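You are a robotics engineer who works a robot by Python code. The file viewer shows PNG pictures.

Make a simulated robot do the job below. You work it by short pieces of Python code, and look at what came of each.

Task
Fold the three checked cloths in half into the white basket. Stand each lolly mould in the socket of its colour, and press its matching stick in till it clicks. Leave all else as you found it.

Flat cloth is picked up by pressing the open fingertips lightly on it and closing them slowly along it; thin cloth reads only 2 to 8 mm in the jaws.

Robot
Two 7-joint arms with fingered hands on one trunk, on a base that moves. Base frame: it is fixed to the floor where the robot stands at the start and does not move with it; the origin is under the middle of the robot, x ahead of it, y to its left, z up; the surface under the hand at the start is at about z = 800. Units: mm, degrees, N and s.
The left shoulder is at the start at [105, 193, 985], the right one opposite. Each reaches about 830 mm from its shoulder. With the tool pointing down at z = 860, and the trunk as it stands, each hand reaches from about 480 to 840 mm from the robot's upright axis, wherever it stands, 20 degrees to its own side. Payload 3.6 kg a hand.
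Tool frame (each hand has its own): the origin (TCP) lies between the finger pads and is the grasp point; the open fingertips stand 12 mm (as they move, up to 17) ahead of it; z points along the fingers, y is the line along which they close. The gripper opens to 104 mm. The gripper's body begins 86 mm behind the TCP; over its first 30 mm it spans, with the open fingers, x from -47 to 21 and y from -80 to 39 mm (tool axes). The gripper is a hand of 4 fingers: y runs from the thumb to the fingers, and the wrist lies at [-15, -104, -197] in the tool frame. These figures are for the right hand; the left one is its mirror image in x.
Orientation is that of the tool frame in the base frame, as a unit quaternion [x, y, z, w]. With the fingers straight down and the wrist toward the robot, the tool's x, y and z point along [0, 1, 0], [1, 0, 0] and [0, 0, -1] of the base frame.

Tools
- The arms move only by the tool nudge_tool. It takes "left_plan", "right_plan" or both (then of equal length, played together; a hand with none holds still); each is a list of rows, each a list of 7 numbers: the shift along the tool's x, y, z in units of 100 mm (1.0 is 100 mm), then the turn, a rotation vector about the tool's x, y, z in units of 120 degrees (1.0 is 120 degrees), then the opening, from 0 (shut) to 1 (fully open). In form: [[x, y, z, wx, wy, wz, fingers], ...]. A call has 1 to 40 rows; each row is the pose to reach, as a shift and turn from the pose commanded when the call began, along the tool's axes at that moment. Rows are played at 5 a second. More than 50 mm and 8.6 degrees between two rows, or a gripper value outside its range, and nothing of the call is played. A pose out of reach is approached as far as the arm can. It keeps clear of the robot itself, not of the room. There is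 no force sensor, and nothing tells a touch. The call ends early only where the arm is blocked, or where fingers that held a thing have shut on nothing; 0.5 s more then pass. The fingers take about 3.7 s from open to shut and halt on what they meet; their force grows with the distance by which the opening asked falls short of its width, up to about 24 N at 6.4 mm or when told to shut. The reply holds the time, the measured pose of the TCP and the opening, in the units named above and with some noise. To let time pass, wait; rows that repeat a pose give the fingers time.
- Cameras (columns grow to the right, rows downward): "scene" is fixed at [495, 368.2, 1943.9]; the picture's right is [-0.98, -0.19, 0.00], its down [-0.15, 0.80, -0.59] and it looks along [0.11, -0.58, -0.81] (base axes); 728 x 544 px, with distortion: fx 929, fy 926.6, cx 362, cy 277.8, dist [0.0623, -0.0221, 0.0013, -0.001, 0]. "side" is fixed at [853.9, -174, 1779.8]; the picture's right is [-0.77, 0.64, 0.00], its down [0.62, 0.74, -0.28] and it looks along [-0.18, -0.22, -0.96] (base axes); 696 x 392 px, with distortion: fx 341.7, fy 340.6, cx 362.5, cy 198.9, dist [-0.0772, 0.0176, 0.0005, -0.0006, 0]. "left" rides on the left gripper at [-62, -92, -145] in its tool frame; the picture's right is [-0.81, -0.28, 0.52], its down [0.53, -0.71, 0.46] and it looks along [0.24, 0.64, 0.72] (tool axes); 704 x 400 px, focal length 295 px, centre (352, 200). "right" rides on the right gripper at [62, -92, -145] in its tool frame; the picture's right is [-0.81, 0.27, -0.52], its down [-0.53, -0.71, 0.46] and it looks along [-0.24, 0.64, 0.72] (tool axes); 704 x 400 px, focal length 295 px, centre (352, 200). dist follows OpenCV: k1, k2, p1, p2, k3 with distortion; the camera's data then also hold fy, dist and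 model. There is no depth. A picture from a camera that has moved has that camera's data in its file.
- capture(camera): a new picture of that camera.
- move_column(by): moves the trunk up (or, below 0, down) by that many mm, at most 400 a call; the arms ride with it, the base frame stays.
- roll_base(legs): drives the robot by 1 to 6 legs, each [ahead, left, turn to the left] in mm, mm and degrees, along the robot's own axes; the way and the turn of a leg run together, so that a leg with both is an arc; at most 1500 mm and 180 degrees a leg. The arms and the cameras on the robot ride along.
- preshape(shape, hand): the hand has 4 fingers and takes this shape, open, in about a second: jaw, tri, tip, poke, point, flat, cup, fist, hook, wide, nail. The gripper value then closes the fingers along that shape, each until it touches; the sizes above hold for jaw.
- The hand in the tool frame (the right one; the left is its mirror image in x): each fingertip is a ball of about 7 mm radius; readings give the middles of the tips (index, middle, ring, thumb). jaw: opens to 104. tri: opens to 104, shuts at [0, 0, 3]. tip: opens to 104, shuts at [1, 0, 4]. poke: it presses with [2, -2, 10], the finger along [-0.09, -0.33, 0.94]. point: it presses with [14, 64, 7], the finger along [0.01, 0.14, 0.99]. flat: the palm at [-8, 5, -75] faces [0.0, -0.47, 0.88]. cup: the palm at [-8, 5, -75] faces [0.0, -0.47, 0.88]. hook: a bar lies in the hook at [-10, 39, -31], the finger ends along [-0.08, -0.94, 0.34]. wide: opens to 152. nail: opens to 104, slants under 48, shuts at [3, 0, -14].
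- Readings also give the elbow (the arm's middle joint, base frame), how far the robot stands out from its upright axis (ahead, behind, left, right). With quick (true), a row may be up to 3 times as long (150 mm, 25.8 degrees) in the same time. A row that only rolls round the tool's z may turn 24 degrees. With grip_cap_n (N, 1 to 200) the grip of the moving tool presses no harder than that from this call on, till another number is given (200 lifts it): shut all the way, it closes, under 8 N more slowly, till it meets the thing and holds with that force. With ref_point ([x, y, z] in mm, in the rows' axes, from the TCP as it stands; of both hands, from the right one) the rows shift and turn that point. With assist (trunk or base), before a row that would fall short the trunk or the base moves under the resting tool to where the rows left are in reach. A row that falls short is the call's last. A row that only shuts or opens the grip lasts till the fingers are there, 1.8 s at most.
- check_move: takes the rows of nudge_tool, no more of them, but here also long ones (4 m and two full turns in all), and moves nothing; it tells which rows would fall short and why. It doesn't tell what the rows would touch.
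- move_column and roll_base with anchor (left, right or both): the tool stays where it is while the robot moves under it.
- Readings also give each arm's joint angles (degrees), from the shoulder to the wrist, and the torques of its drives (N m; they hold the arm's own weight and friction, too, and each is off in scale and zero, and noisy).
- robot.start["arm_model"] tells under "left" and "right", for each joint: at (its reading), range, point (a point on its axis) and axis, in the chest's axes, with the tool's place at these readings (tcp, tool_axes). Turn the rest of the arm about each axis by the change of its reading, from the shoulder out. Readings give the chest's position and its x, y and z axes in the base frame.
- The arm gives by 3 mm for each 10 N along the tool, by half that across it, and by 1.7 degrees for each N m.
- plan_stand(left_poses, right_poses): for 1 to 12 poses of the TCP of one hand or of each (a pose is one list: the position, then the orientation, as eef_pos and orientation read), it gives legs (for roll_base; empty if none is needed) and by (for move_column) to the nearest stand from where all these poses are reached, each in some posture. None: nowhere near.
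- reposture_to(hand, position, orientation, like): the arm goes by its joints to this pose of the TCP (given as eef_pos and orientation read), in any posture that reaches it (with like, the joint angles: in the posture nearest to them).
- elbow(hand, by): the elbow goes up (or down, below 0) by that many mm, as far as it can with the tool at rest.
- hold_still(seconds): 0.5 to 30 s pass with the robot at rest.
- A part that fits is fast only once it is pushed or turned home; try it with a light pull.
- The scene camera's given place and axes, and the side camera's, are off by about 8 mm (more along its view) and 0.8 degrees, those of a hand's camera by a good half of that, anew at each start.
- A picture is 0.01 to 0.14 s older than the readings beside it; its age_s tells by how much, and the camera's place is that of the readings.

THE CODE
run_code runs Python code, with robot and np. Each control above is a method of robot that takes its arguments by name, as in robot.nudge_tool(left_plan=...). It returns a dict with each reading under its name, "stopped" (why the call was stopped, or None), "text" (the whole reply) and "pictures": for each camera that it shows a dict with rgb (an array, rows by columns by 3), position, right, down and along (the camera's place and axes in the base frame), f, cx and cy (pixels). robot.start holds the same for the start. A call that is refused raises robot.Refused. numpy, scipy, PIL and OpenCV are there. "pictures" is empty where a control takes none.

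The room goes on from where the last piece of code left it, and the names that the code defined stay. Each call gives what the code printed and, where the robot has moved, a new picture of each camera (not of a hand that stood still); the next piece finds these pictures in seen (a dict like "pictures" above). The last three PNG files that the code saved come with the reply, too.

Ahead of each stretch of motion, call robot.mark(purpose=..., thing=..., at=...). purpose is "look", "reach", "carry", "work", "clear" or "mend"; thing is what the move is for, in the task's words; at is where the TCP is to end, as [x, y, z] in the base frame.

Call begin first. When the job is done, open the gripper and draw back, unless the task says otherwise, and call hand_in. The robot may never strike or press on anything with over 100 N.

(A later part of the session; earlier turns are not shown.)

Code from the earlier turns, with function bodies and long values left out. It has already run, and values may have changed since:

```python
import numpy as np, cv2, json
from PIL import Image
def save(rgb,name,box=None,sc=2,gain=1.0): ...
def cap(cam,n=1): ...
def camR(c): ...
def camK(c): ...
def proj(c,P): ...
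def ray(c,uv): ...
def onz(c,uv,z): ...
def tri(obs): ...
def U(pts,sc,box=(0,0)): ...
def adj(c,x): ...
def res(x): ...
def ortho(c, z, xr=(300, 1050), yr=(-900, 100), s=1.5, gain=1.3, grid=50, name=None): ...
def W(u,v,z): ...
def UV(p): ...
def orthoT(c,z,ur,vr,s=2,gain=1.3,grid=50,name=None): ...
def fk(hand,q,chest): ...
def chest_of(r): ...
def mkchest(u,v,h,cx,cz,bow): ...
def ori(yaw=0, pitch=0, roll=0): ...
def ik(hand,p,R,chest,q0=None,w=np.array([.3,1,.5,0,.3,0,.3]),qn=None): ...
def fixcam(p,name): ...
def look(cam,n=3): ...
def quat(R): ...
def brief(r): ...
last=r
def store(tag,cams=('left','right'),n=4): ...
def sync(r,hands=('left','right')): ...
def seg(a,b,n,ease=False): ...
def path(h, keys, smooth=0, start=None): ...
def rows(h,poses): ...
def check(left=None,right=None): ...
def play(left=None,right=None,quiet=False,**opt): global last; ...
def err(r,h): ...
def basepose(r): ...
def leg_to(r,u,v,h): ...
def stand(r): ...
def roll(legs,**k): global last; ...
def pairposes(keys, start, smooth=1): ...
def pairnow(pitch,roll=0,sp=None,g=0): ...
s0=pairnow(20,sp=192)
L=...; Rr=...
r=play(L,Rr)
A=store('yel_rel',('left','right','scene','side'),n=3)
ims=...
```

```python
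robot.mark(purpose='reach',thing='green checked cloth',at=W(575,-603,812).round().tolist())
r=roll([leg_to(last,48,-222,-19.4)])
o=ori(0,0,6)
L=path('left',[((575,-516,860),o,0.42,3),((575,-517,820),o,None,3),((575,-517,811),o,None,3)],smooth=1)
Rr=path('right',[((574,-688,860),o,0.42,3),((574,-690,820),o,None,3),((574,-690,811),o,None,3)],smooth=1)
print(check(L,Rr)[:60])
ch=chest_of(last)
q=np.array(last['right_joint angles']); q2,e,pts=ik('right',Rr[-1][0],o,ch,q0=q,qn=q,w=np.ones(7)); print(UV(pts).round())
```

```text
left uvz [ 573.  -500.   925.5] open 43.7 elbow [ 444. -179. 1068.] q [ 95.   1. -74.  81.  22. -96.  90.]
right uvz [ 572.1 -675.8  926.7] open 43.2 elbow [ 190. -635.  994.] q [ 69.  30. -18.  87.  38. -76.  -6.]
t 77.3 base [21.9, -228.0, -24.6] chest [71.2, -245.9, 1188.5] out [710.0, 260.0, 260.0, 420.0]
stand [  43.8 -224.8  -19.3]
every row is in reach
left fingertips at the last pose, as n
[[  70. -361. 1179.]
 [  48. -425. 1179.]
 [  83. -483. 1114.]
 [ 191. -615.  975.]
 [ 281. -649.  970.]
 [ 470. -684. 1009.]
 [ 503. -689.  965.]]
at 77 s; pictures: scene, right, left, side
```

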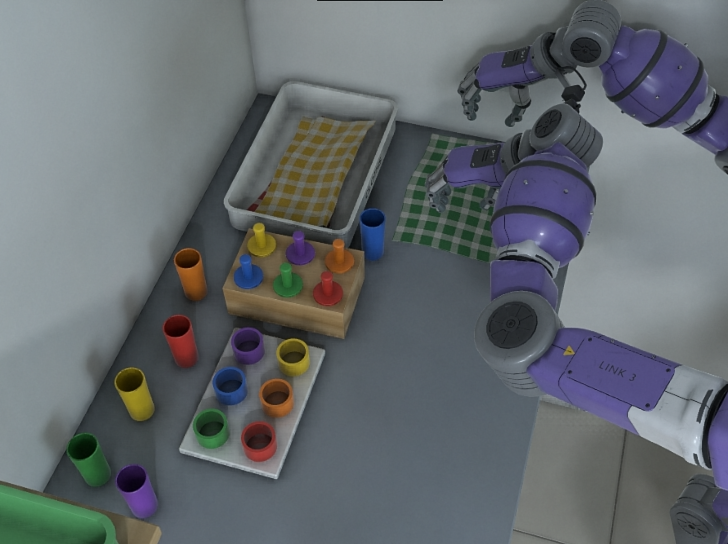

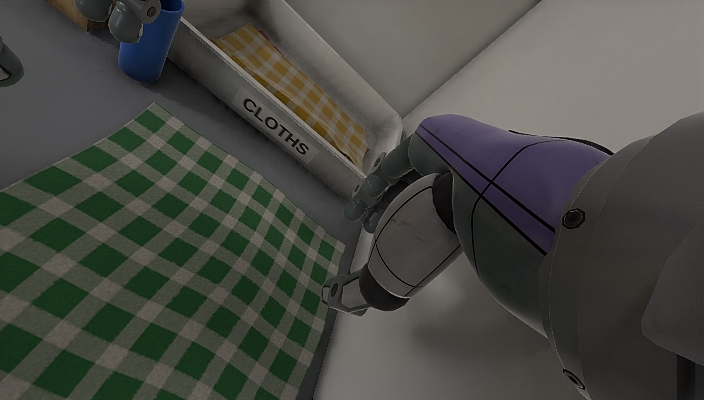

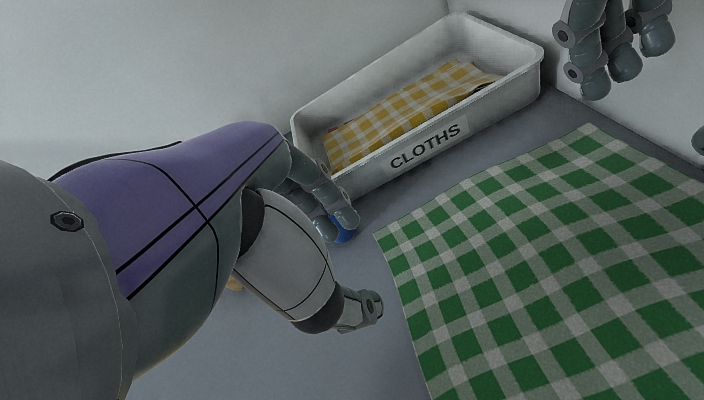

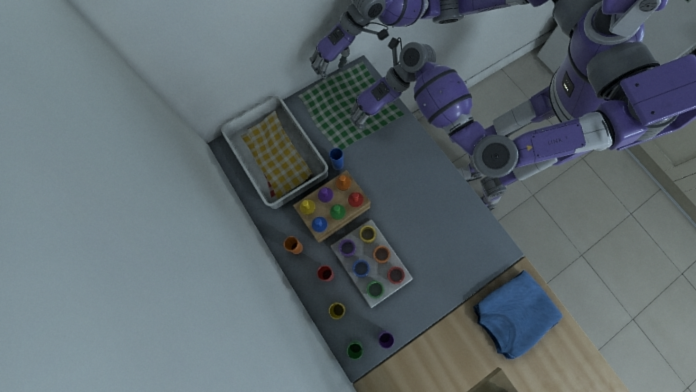

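```python
r=play(L,Rr); err(r,'left'); err(r,'right')
ok=all(0.5<(r[h+'_eef_pos'][2]-811)<4 for h in('left','right')) and not r['stopped']
if ok:
    robot.mark(purpose='work',thing='green checked cloth',at=W(575,-603,811).round().tolist())
    L=path('left',[(None,None,0.0,1),(None,None,0.0,1)]); Rr=path('right',[(None,None,0.0,1),(None,None,0.0,1)])
    r=play(L,Rr); err(r,'left'); err(r,'right')
A=store('grn_pinch',('left','right'),n=3)
save(A['left']['rgb'],'a.png',box=(260,0,704,400),sc=3,gain=1.8)
save(A['right']['rgb'],'b.png',box=(0,0,444,400),sc=3,gain=2.5)
```

```text
left joints allow a turn about the tool's z of: [70.0, -30.0]
right joints allow a turn about the tool's z of: [40.0, -50.0]
left uvz [ 575.8 -516.5  813. ] open 44.2 elbow [ 428. -200. 1055.] q [ 94.  -3. -88.  63.  29. -78.  96.]
right uvz [ 574.3 -689.6  813.5] open 43.2 elbow [ 190. -615.  975.] q [ 66.  27. -21.  71.  36. -64. -13.]
t 79.5 base [21.5, -227.9, -24.6] chest [71.0, -245.5, 1188.0] out [720.0, 260.0, 260.0, 400.0]
left dev [0.8 0.5 2. ] rot [ 0.2 -0.1  0. ] tq [18.3, -2.94, 3.95, 1.7, 0.11, -0.27, 0.07] tips [[-6.5, 28.5, 4.1], [11.6, 27.7, 3.0], [28.3, 28.9, -0.8], [0.4, -30.1, 2.7]] open 44.2
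right dev [0.3 0.4 2.5] rot [ 0.1 -0.4 -0. ] tq [13.51, 4.48, 3.34, 4.53, -0.01, 0.29, -0.04] tips [[6.0, 28.6, 4.2], [-11.0, 29.2, 3.5], [-28.3, 30.2, -0.7], [0.2, -29.5, 2.9]] open 43.2
resynced left
resynced right
STOPPED stopped in row 1 (left hand): the held thing left the tool; the commanded pose is now the measured one
left joints allow a turn about the tool's z of: [70.0, -30.0]
right joints allow a turn about the tool's z of: [40.0, -50.0]
stopped in row 1 (left hand): the held thing left the tool; the commanded pose is now the measured one
left uvz [ 576.9 -516.1  814. ] open 0.0 elbow [ 429. -199. 1056.] q [ 94.  -3. -88.  64.  29. -78.  96.]
right uvz [ 574.9 -690.3  814.5] open 0.0 elbow [ 191. -616.  974.] q [ 66.  27. -20.  71.  36. -64. -13.]
t 83.0 base [21.4, -227.9, -24.6] chest [71.5, -245.8, 1187.8] out [700.0, 260.0, 260.0, 400.0]
left dev [0. 0. 0.] rot [-0.  0.  0.] tq [20.12, -2.44, 4.35, 2.62, -0.31, 0.0, 0.07] tips [[-6.4, -2.5, 2.1], [11.9, 15.1, 3.5], [27.5, 1.4, 0.3], [5.2, 7.0, 0.9]] open 0.0
right dev [0. 0. 0.] rot [-0.  0.  0.] tq [16.5, 4.28, 3.72, 5.14, 0.04, 0.69, -0.05] tips [[7.4, 7.2, 5.0], [-10.5, -2.4, 2.9], [-27.7, 0.4, 0.8], [-0.3, 2.2, 2.5]] open 0.0
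at 88 s; pictures: scene, right, left, side, a.png, b.png
```

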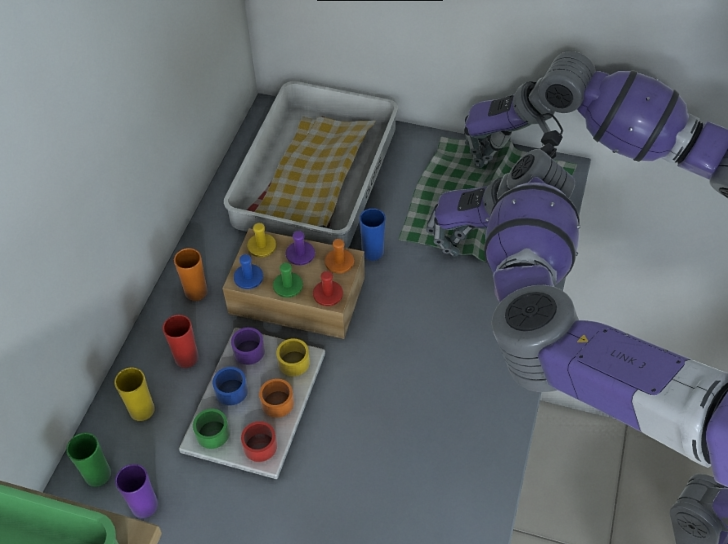

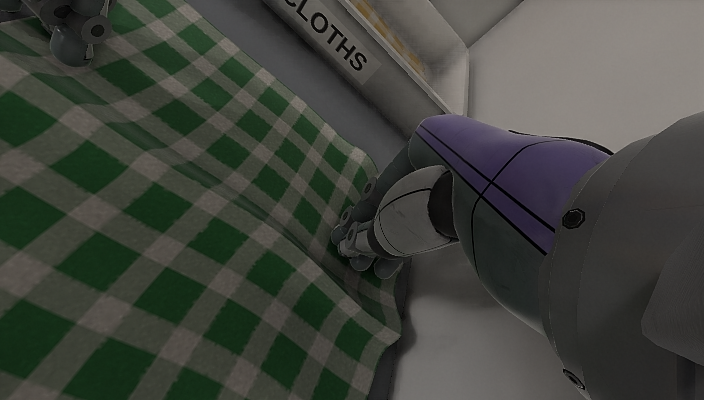

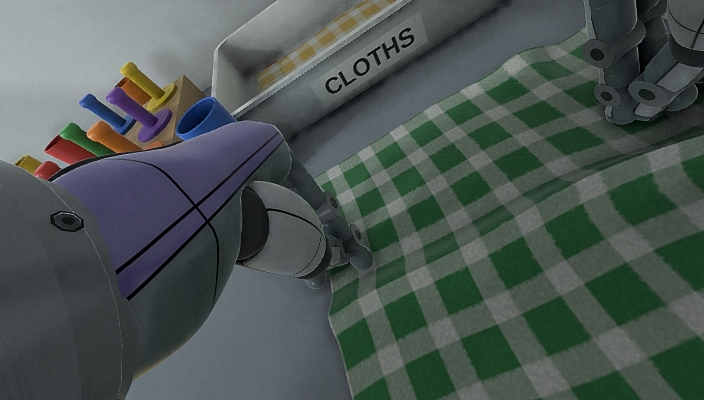

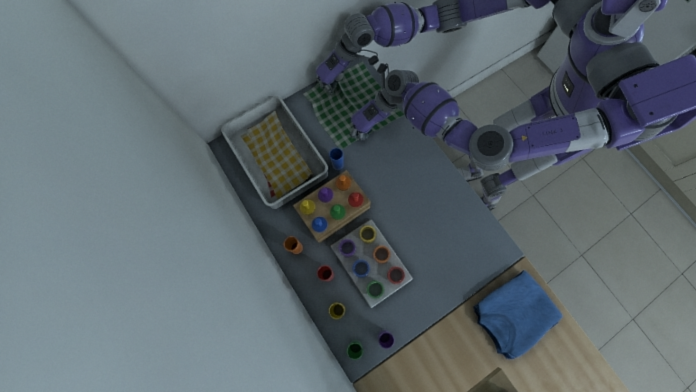

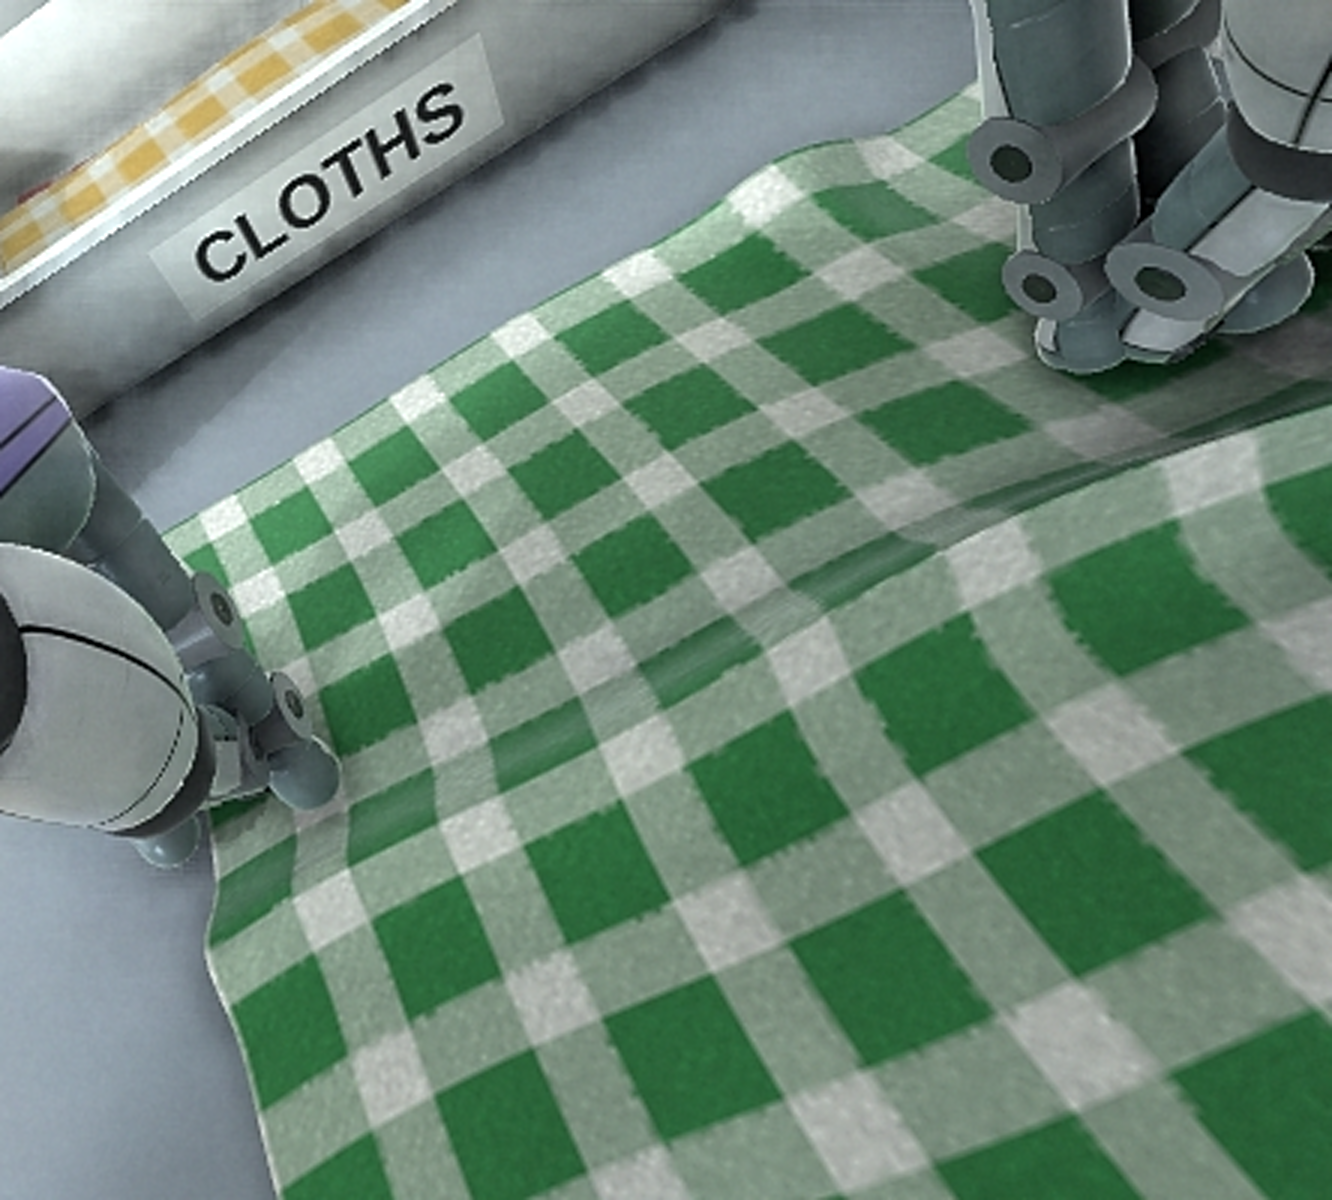

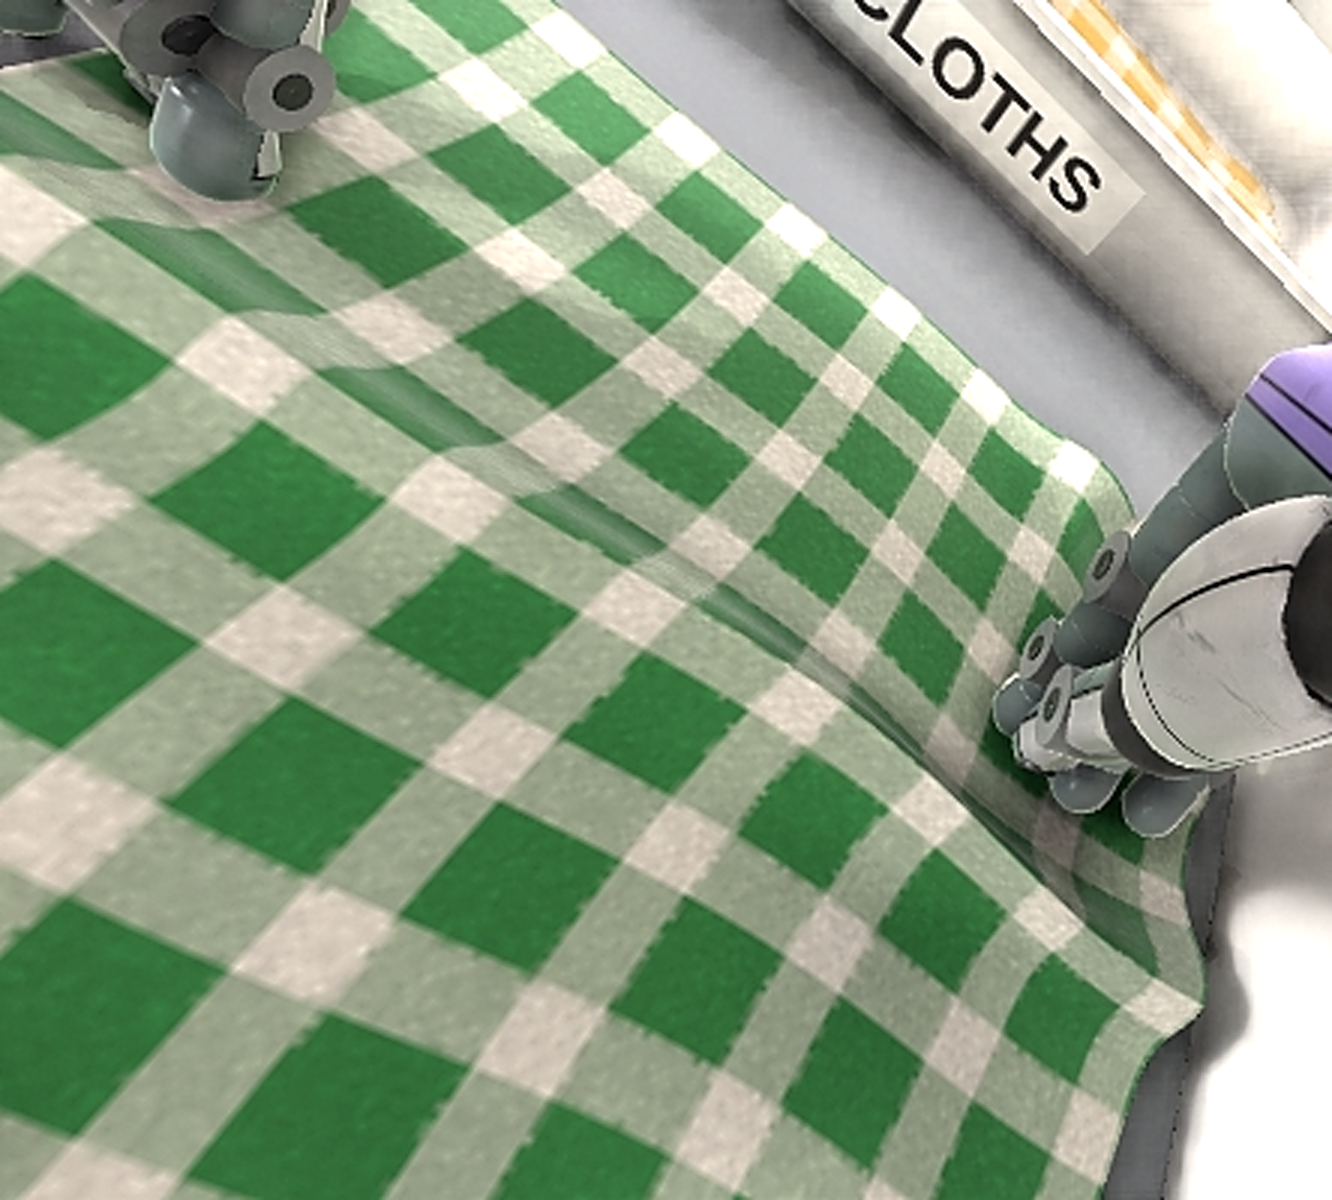

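```python
cl=fixcam(A['left'],'left'); cr=fixcam(A['right'],'right')
for nm,a,b in(('w4 c2',(482,832),(243,360)),('w4 c3',(643,755),(450,495)),('w4 c4',(808,657),(640,605)),('w4 c5',(985,562),(797,707)),('w4 c6',(1212,470),(930,807)),('w5 c3',(597,657),(557,447)),('w5 c5',(895,497),(845,640)),('w3 c3',(730,925),(285,635)),('w3 c5',(1110,733),(675,848))):
    p,e=tri([(cl,np.array(a)/3+[260,0]),(cr,np.array(b)/3)]); print(nm,UV(p),e)
B=store('grn_miss',('side','scene'),n=3)
ims=[orthoT(fixcam(X[c],c),z,(410,710),(-770,-470),s=2.5,gain=g) for X,c,g,z in((A,'left',1.6,801.5),(A,'right',2.2,801.5),(B,'side',1.7,801.5),(B,'scene',1.5,801.5))]
Image.fromarray(np.vstack([np.hstack(ims[:2]),np.hstack(ims[2:])])).save('c.png')
```

```text
w4 c2 [ 547.  -548.7  822.2] [array([-0.5, -2.3]), array([-2.9,  1.3])]
w4 c3 [ 547.9 -577.2  819.8] [array([-0.7, -2.6]), array([-2.8,  1.6])]
w4 c4 [ 551.3 -607.2  817.2] [array([-0.7, -2.3]), array([-2. ,  1.4])]
w4 c5 [ 553.8 -638.4  813.1] [array([-0.5, -1.6]), array([-1.2,  1. ])]
w4 c6 [ 549.4 -667.8  817. ] [array([-0.6, -1.8]), array([-1.2,  1. ])]
w5 c3 [ 570.9 -580.6  811.9] [array([-0.4, -1.4]), array([-1.4,  0.9])]
w5 c5 [ 576.4 -641.2  804.6] [array([-0.5, -2. ]), array([-1.5,  1.1])]
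w3 c3 [ 522.  -574.9  812. ] [array([-0.8, -2.7]), array([-3.1,  1.7])]
w3 c5 [ 524.9 -634.3  807.3] [array([-0.4, -0.9]), array([-0.7,  0.6])]
at 93 s; pictures: c.png
```

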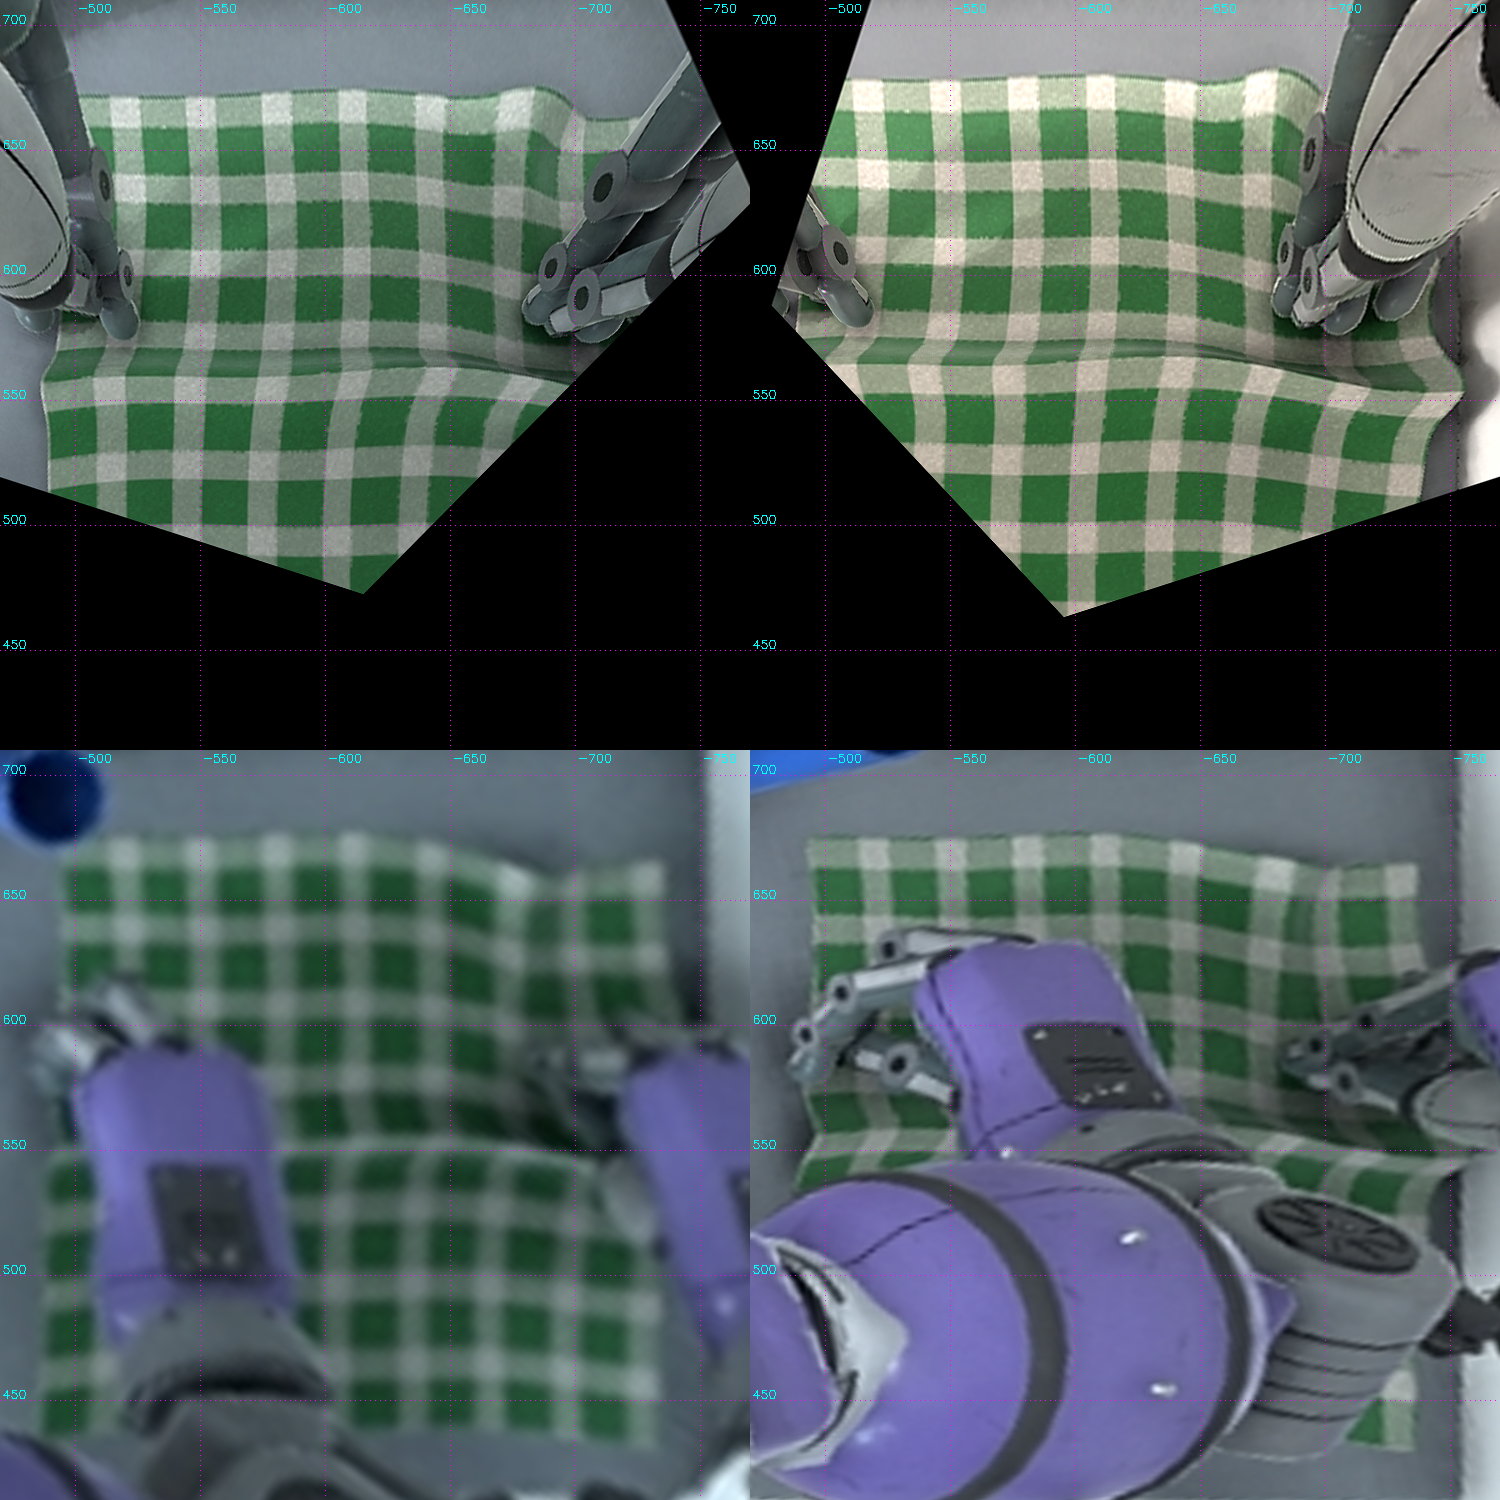

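```python
robot.mark(purpose='mend',thing='green checked cloth',at=W(549,-603,811).round().tolist())
o=ori(-1,2.5,6)
L=path('left',[((576,-517,838),o,0.12,3),((553,-517,840),o,0.42,5),((551,-517,820),o,None,2),((551,-517,811),o,None,3)],smooth=1)
Rr=path('right',[((574,-690,838),o,0.12,3),((550,-690,842),o,0.42,5),((547,-690,820),o,None,2),((547,-690,811),o,None,3)],smooth=1)
r=play(L,Rr); err(r,'left'); err(r,'right')
A=store('grn_down2',('left','right'),n=3)
save(A['left']['rgb'],'a.png',box=(260,0,704,400),sc=3,gain=1.8)
save(A['right']['rgb'],'b.png',box=(0,0,444,400),sc=3,gain=2.5)
```

```text
left joints allow a turn about the tool's z of: [70.0, -40.0]
right joints allow a turn about the tool's z of: [40.0, -60.0]
left uvz [ 550.5 -517.8  813.8] open 43.4 elbow [ 428. -195. 1049.] q [ 92.  -2. -90.  70.  26. -81. 100.]
right uvz [ 547.5 -689.7  814. ] open 42.2 elbow [ 157. -623.  961.] q [ 59.  30. -18.  80.  36. -64. -10.]
t 96.9 base [21.5, -227.9, -24.6] chest [70.6, -245.0, 1188.6] out [690.0, 260.0, 260.0, 410.0]
left dev [-0.5 -0.8  2.8] rot [-0.3  0.1 -0.2] tq [16.62, -2.19, 3.8, 1.65, 0.05, -0.18, 0.0] tips [[-5.6, 28.6, 4.1], [10.4, 28.3, 3.9], [27.6, 28.9, 0.0], [0.9, -29.4, 3.3]] open 43.4
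right dev [0.5 0.3 3. ] rot [-0.2  0.2 -0.1] tq [12.1, 4.36, 2.94, 3.38, -0.06, 0.17, -0.02] tips [[6.2, 28.9, 3.5], [-11.0, 28.2, 4.1], [-26.9, 28.5, -0.3], [-1.3, -29.6, 2.9]] open 42.2
at 97 s; pictures: scene, right, left, side, a.png, b.png
```

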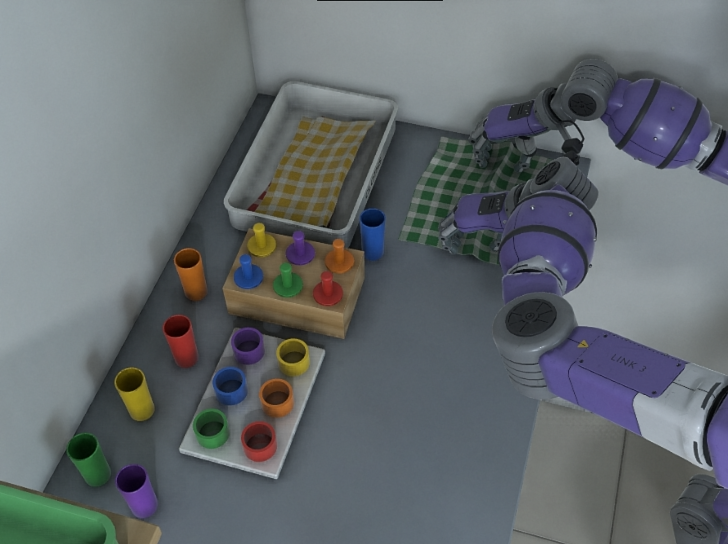

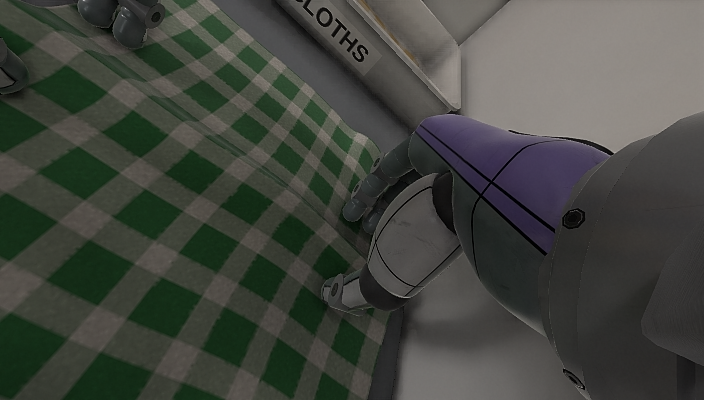

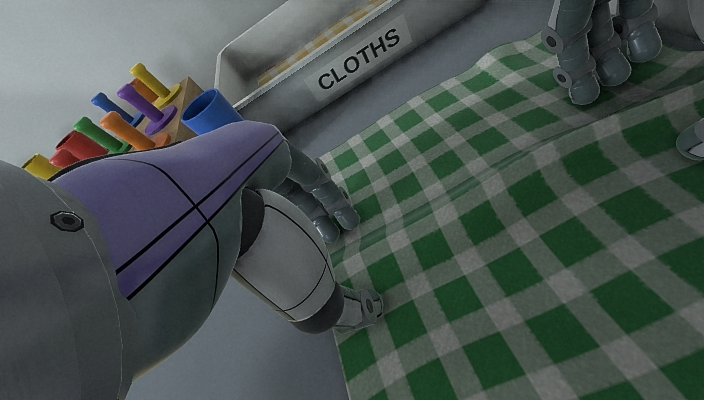

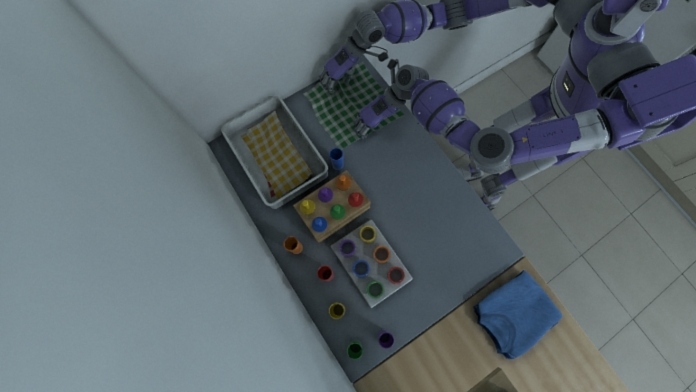

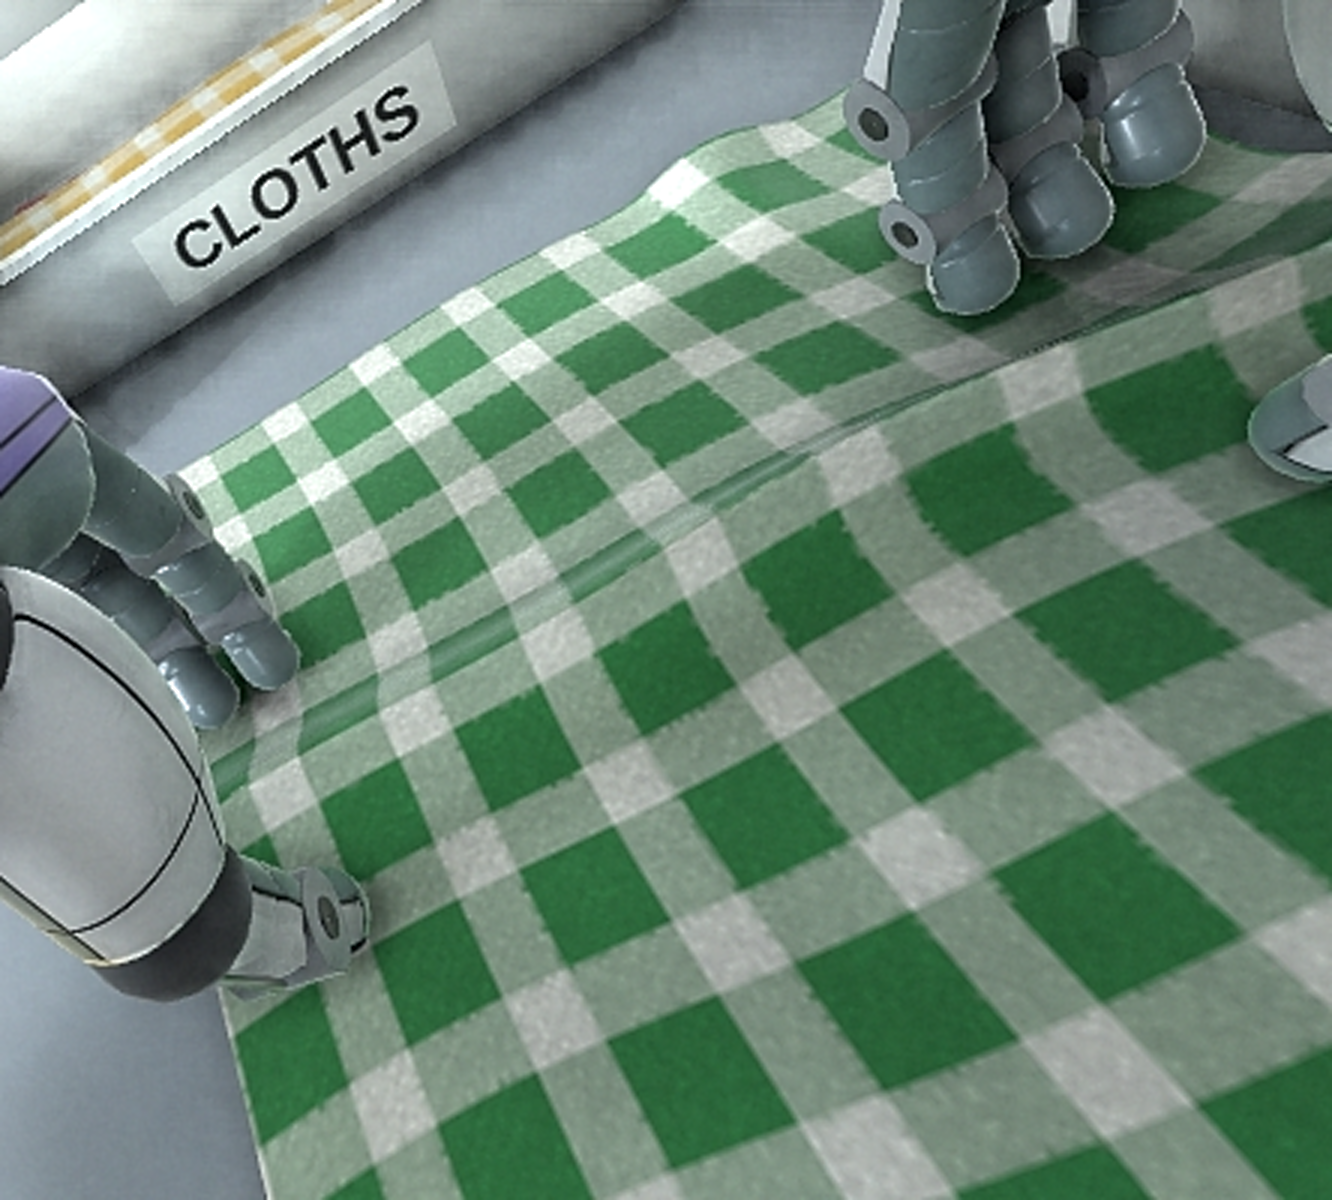

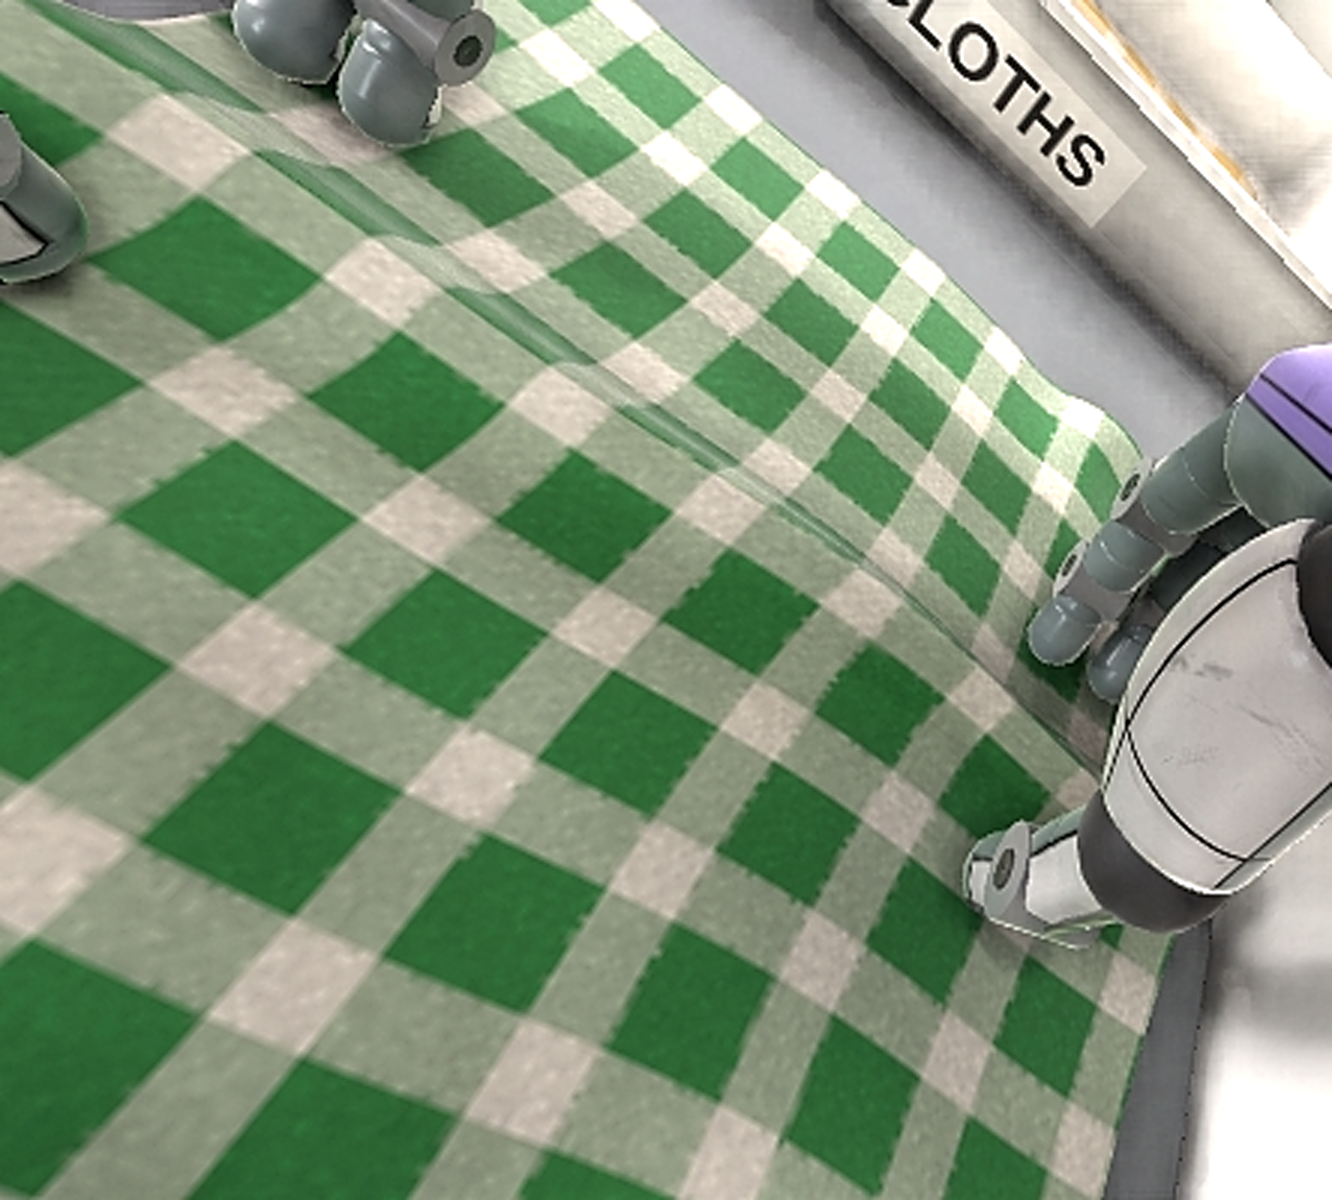

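```python
robot.mark(purpose='work',thing='green checked cloth',at=W(549,-603,811).round().tolist())
L=path('left',[(None,None,0.0,1),(None,None,0.0,1)]); Rr=path('right',[(None,None,0.0,1),(None,None,0.0,1)])
r=play(L,Rr); err(r,'left'); err(r,'right')
A=store('grn_pinch2',('left','right'),n=2)
save(A['left']['rgb'],'a.png',box=(260,0,704,400),sc=3,gain=1.8)
save(A['right']['rgb'],'b.png',box=(0,0,444,400),sc=3,gain=2.5)
```

```text
left joints allow a turn about the tool's z of: [70.0, -40.0]
right joints allow a turn about the tool's z of: [40.0, -60.0]
left uvz [ 551.9 -517.1  814.1] open 0.0 elbow [ 428. -194. 1049.] q [ 92.  -2. -90.  70.  26. -81. 100.]
right uvz [ 547.9 -689.2  813.3] open 0.0 elbow [ 156. -622.  961.] q [ 59.  30. -18.  80.  36. -64. -10.]
t 99.6 base [21.5, -227.9, -24.6] chest [70.9, -245.1, 1188.4] out [670.0, 260.0, 260.0, 410.0]
left dev [ 0.9 -0.1  3.1] rot [-0.3 -0.3 -0.2] tq [16.42, -3.18, 3.61, 1.3, 0.1, 0.01, -0.02] tips [[-5.7, 0.8, 2.9], [12.6, -0.4, 2.2], [27.7, 0.2, -0.1], [-0.5, -13.0, 1.9]] open 0.0
right dev [0.9 0.8 2.3] rot [-0.1 -0.  -0.1] tq [11.9, 5.72, 3.49, 4.04, -0.16, 0.17, -0.07] tips [[6.5, -0.4, 3.3], [-12.0, -3.9, 2.2], [-27.8, -0.3, 1.1], [0.2, -12.1, 1.3]] open 0.0
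at 100 s; pictures: scene, right, left, side, a.png, b.png
```

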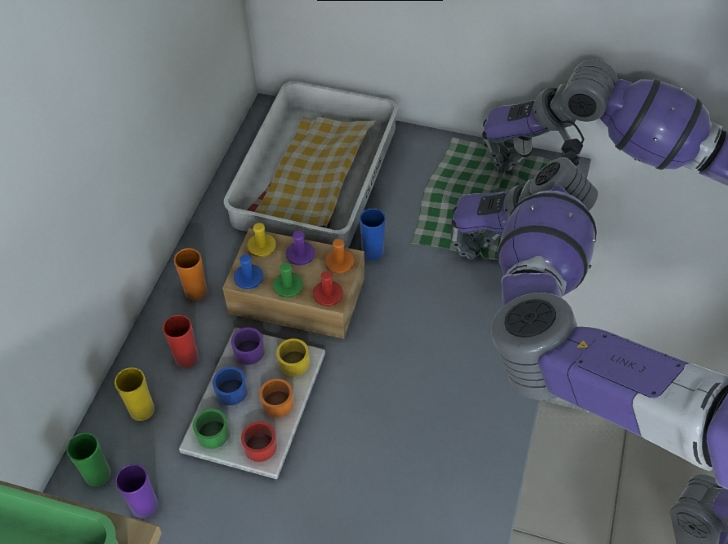

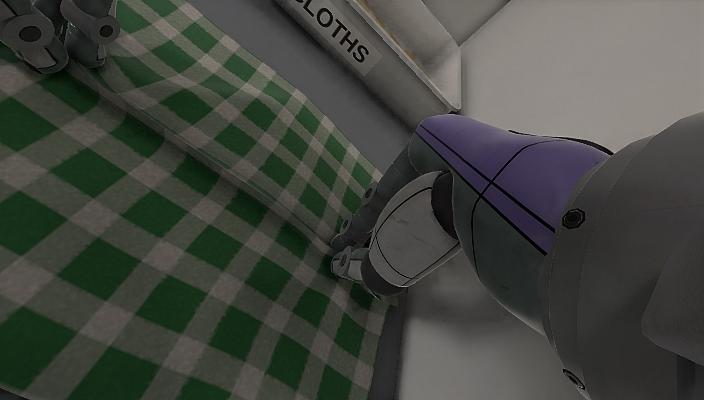

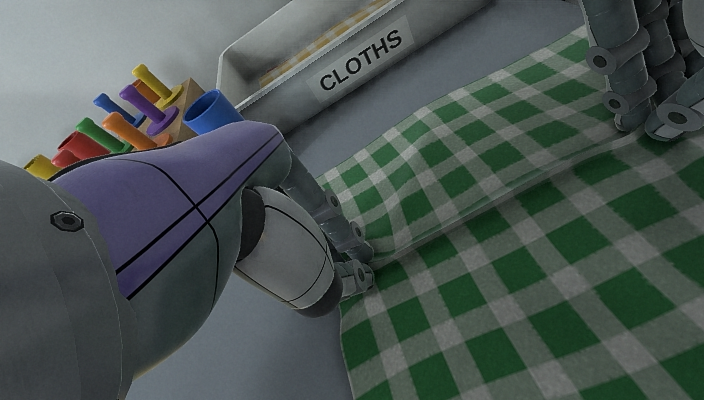

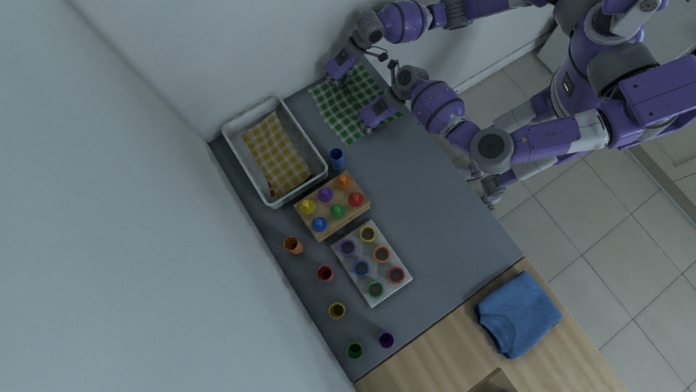

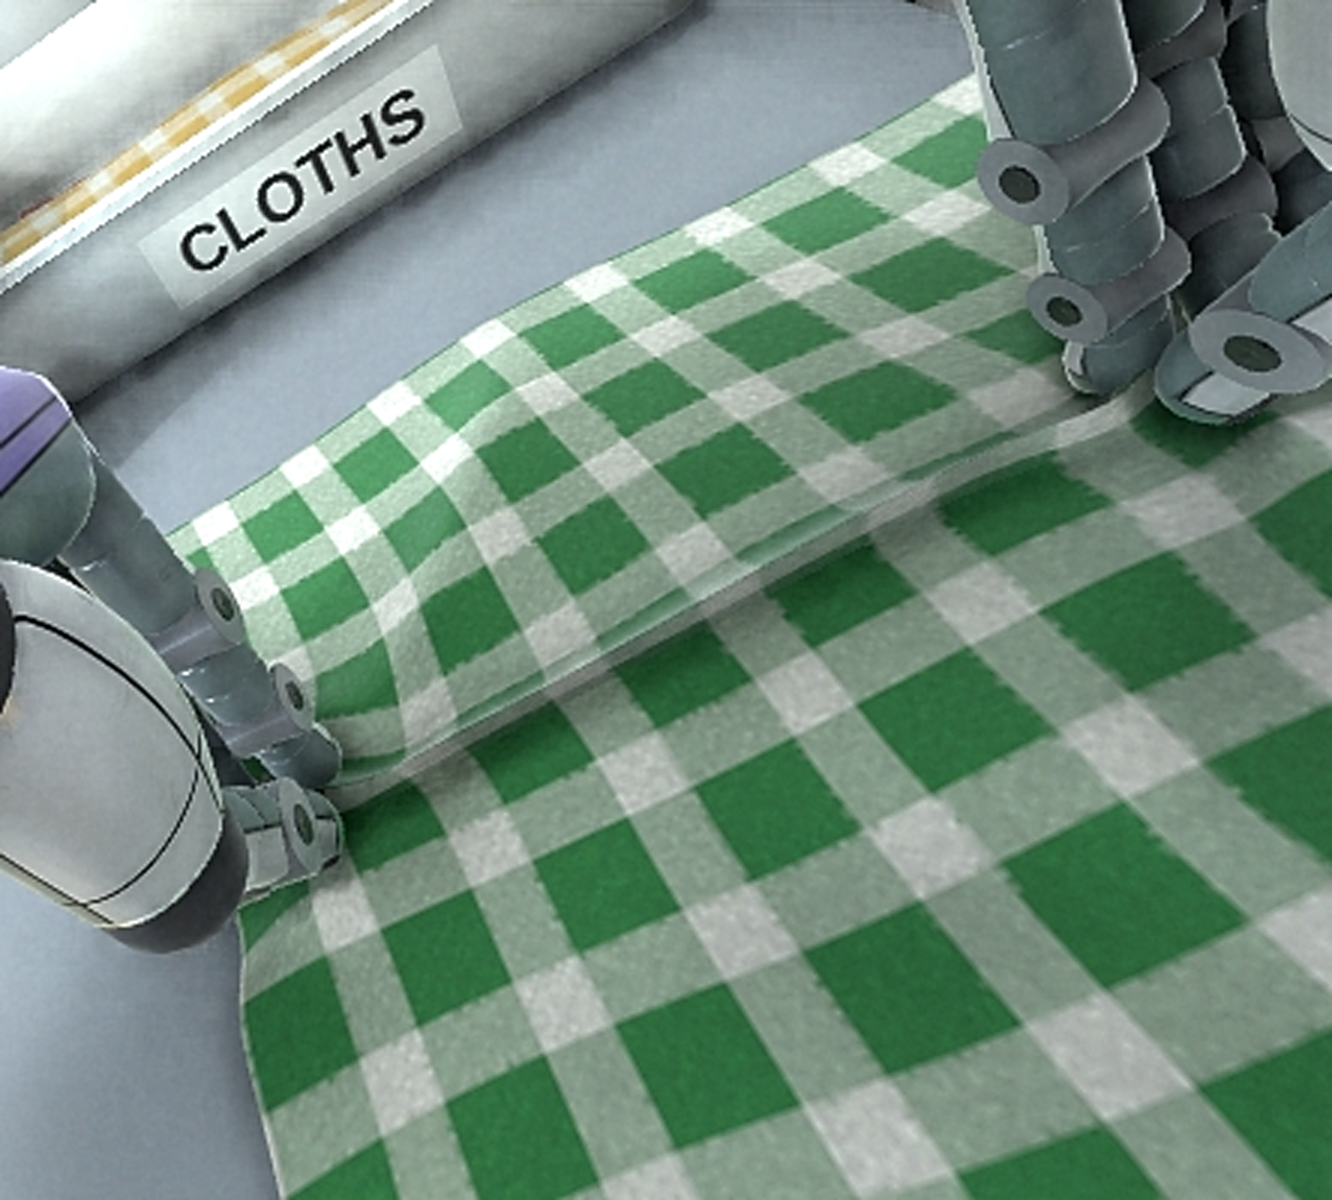

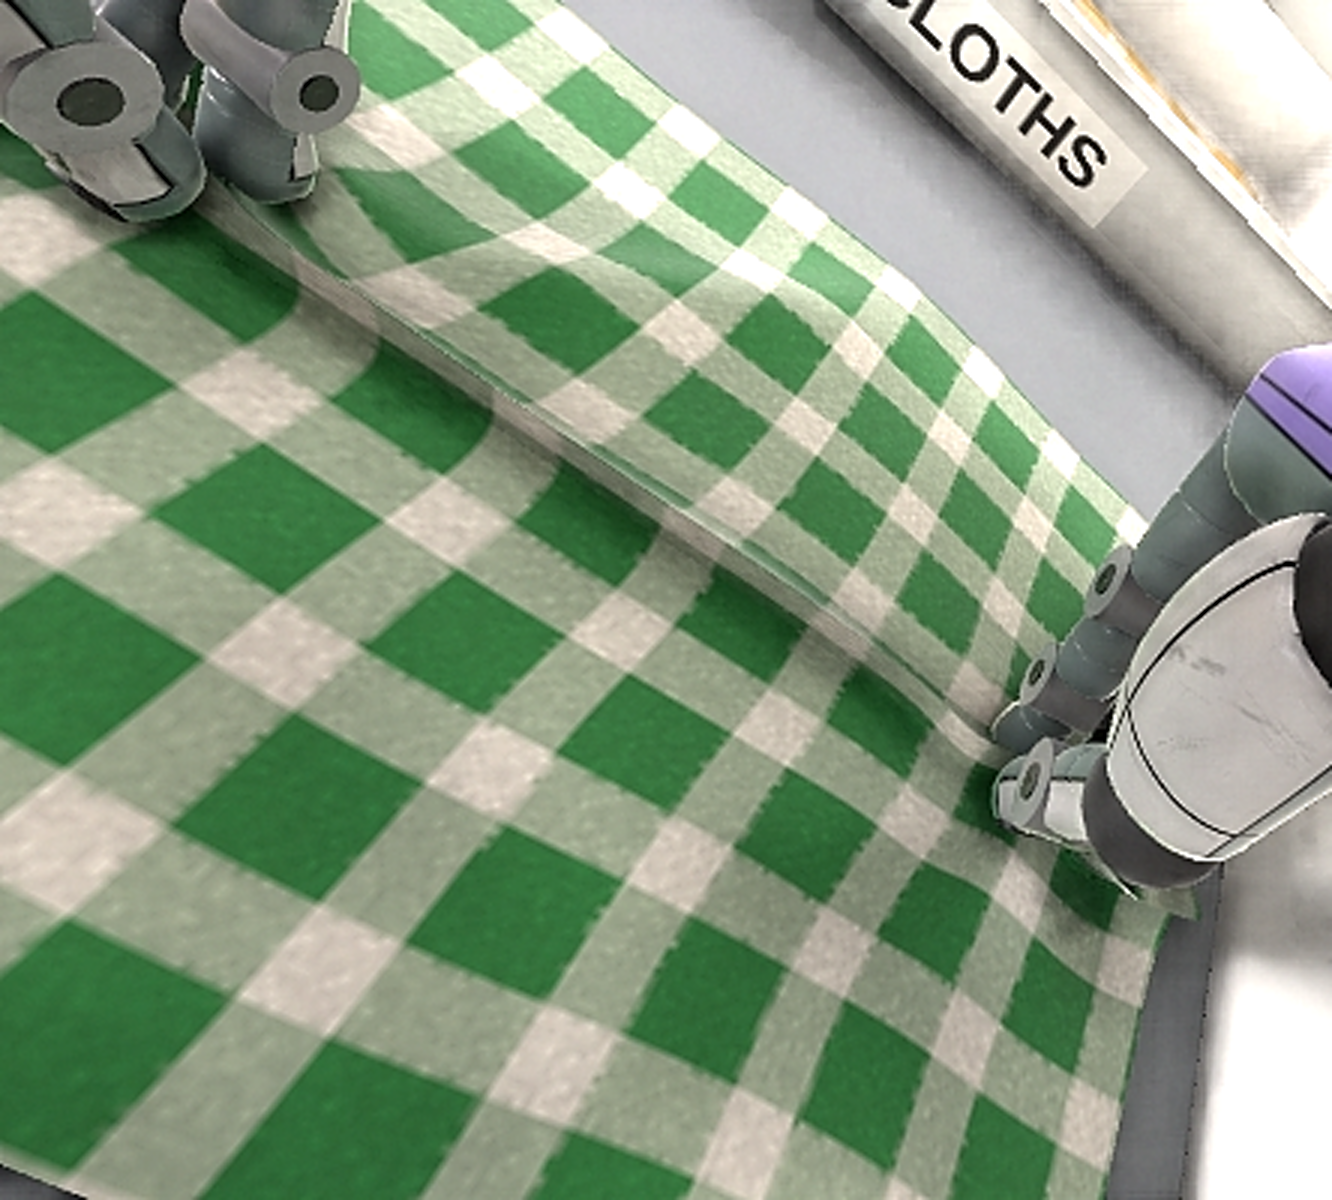

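```python
s0=pairnow(2.5,6); print(np.array(s0))
L,Rr=pairposes([((549,-602,828,-1,3,6,172,0),2),((552,-590,900,-1,7,6,171,0),5)],s0,smooth=1)
r=play(L,Rr); err(r,'left'); err(r,'right')
```

```text
[ 549.  -603.5  811.    -1.3    2.5    6.   173.     0. ]
left joints allow a turn about the tool's z of: [80.0, -60.0]
right joints allow a turn about the tool's z of: [40.0, -90.0]
left uvz [ 553.7 -504.7  900. ] open 0.0 elbow [ 450. -179. 1086.] q [100.   2. -87.  83.  28. -92. 100.]
right uvz [ 551.1 -675.4  900.1] open 0.0 elbow [ 158. -636.  974.] q [ 62.  33. -16.  92.  38. -73.  -5.]
t 101.6 base [21.5, -227.9, -24.6] chest [71.5, -246.0, 1188.2] out [660.0, 260.0, 260.0, 430.0]
left dev [ 0.2 -0.2  0. ] rot [-0.2  0.1 -0.1] tq [21.31, -1.7, 5.42, 1.92, -0.47, -0.25, 0.14] tips [[-6.2, 1.1, 4.0], [8.6, -0.6, 3.5], [27.7, 0.2, -0.1], [-0.9, -12.7, 2.1]] open 0.0
right dev [0.6 0.1 0.1] rot [ 0.1  0.2 -0.2] tq [15.28, 5.42, 4.62, 4.68, 0.02, 0.82, -0.03] tips [[6.5, -0.4, 3.3], [-12.0, -3.9, 2.2], [-27.8, -0.3, 1.1], [0.2, -12.1, 1.3]] open 0.0
at 102 s; pictures: scene, right, left, side
```

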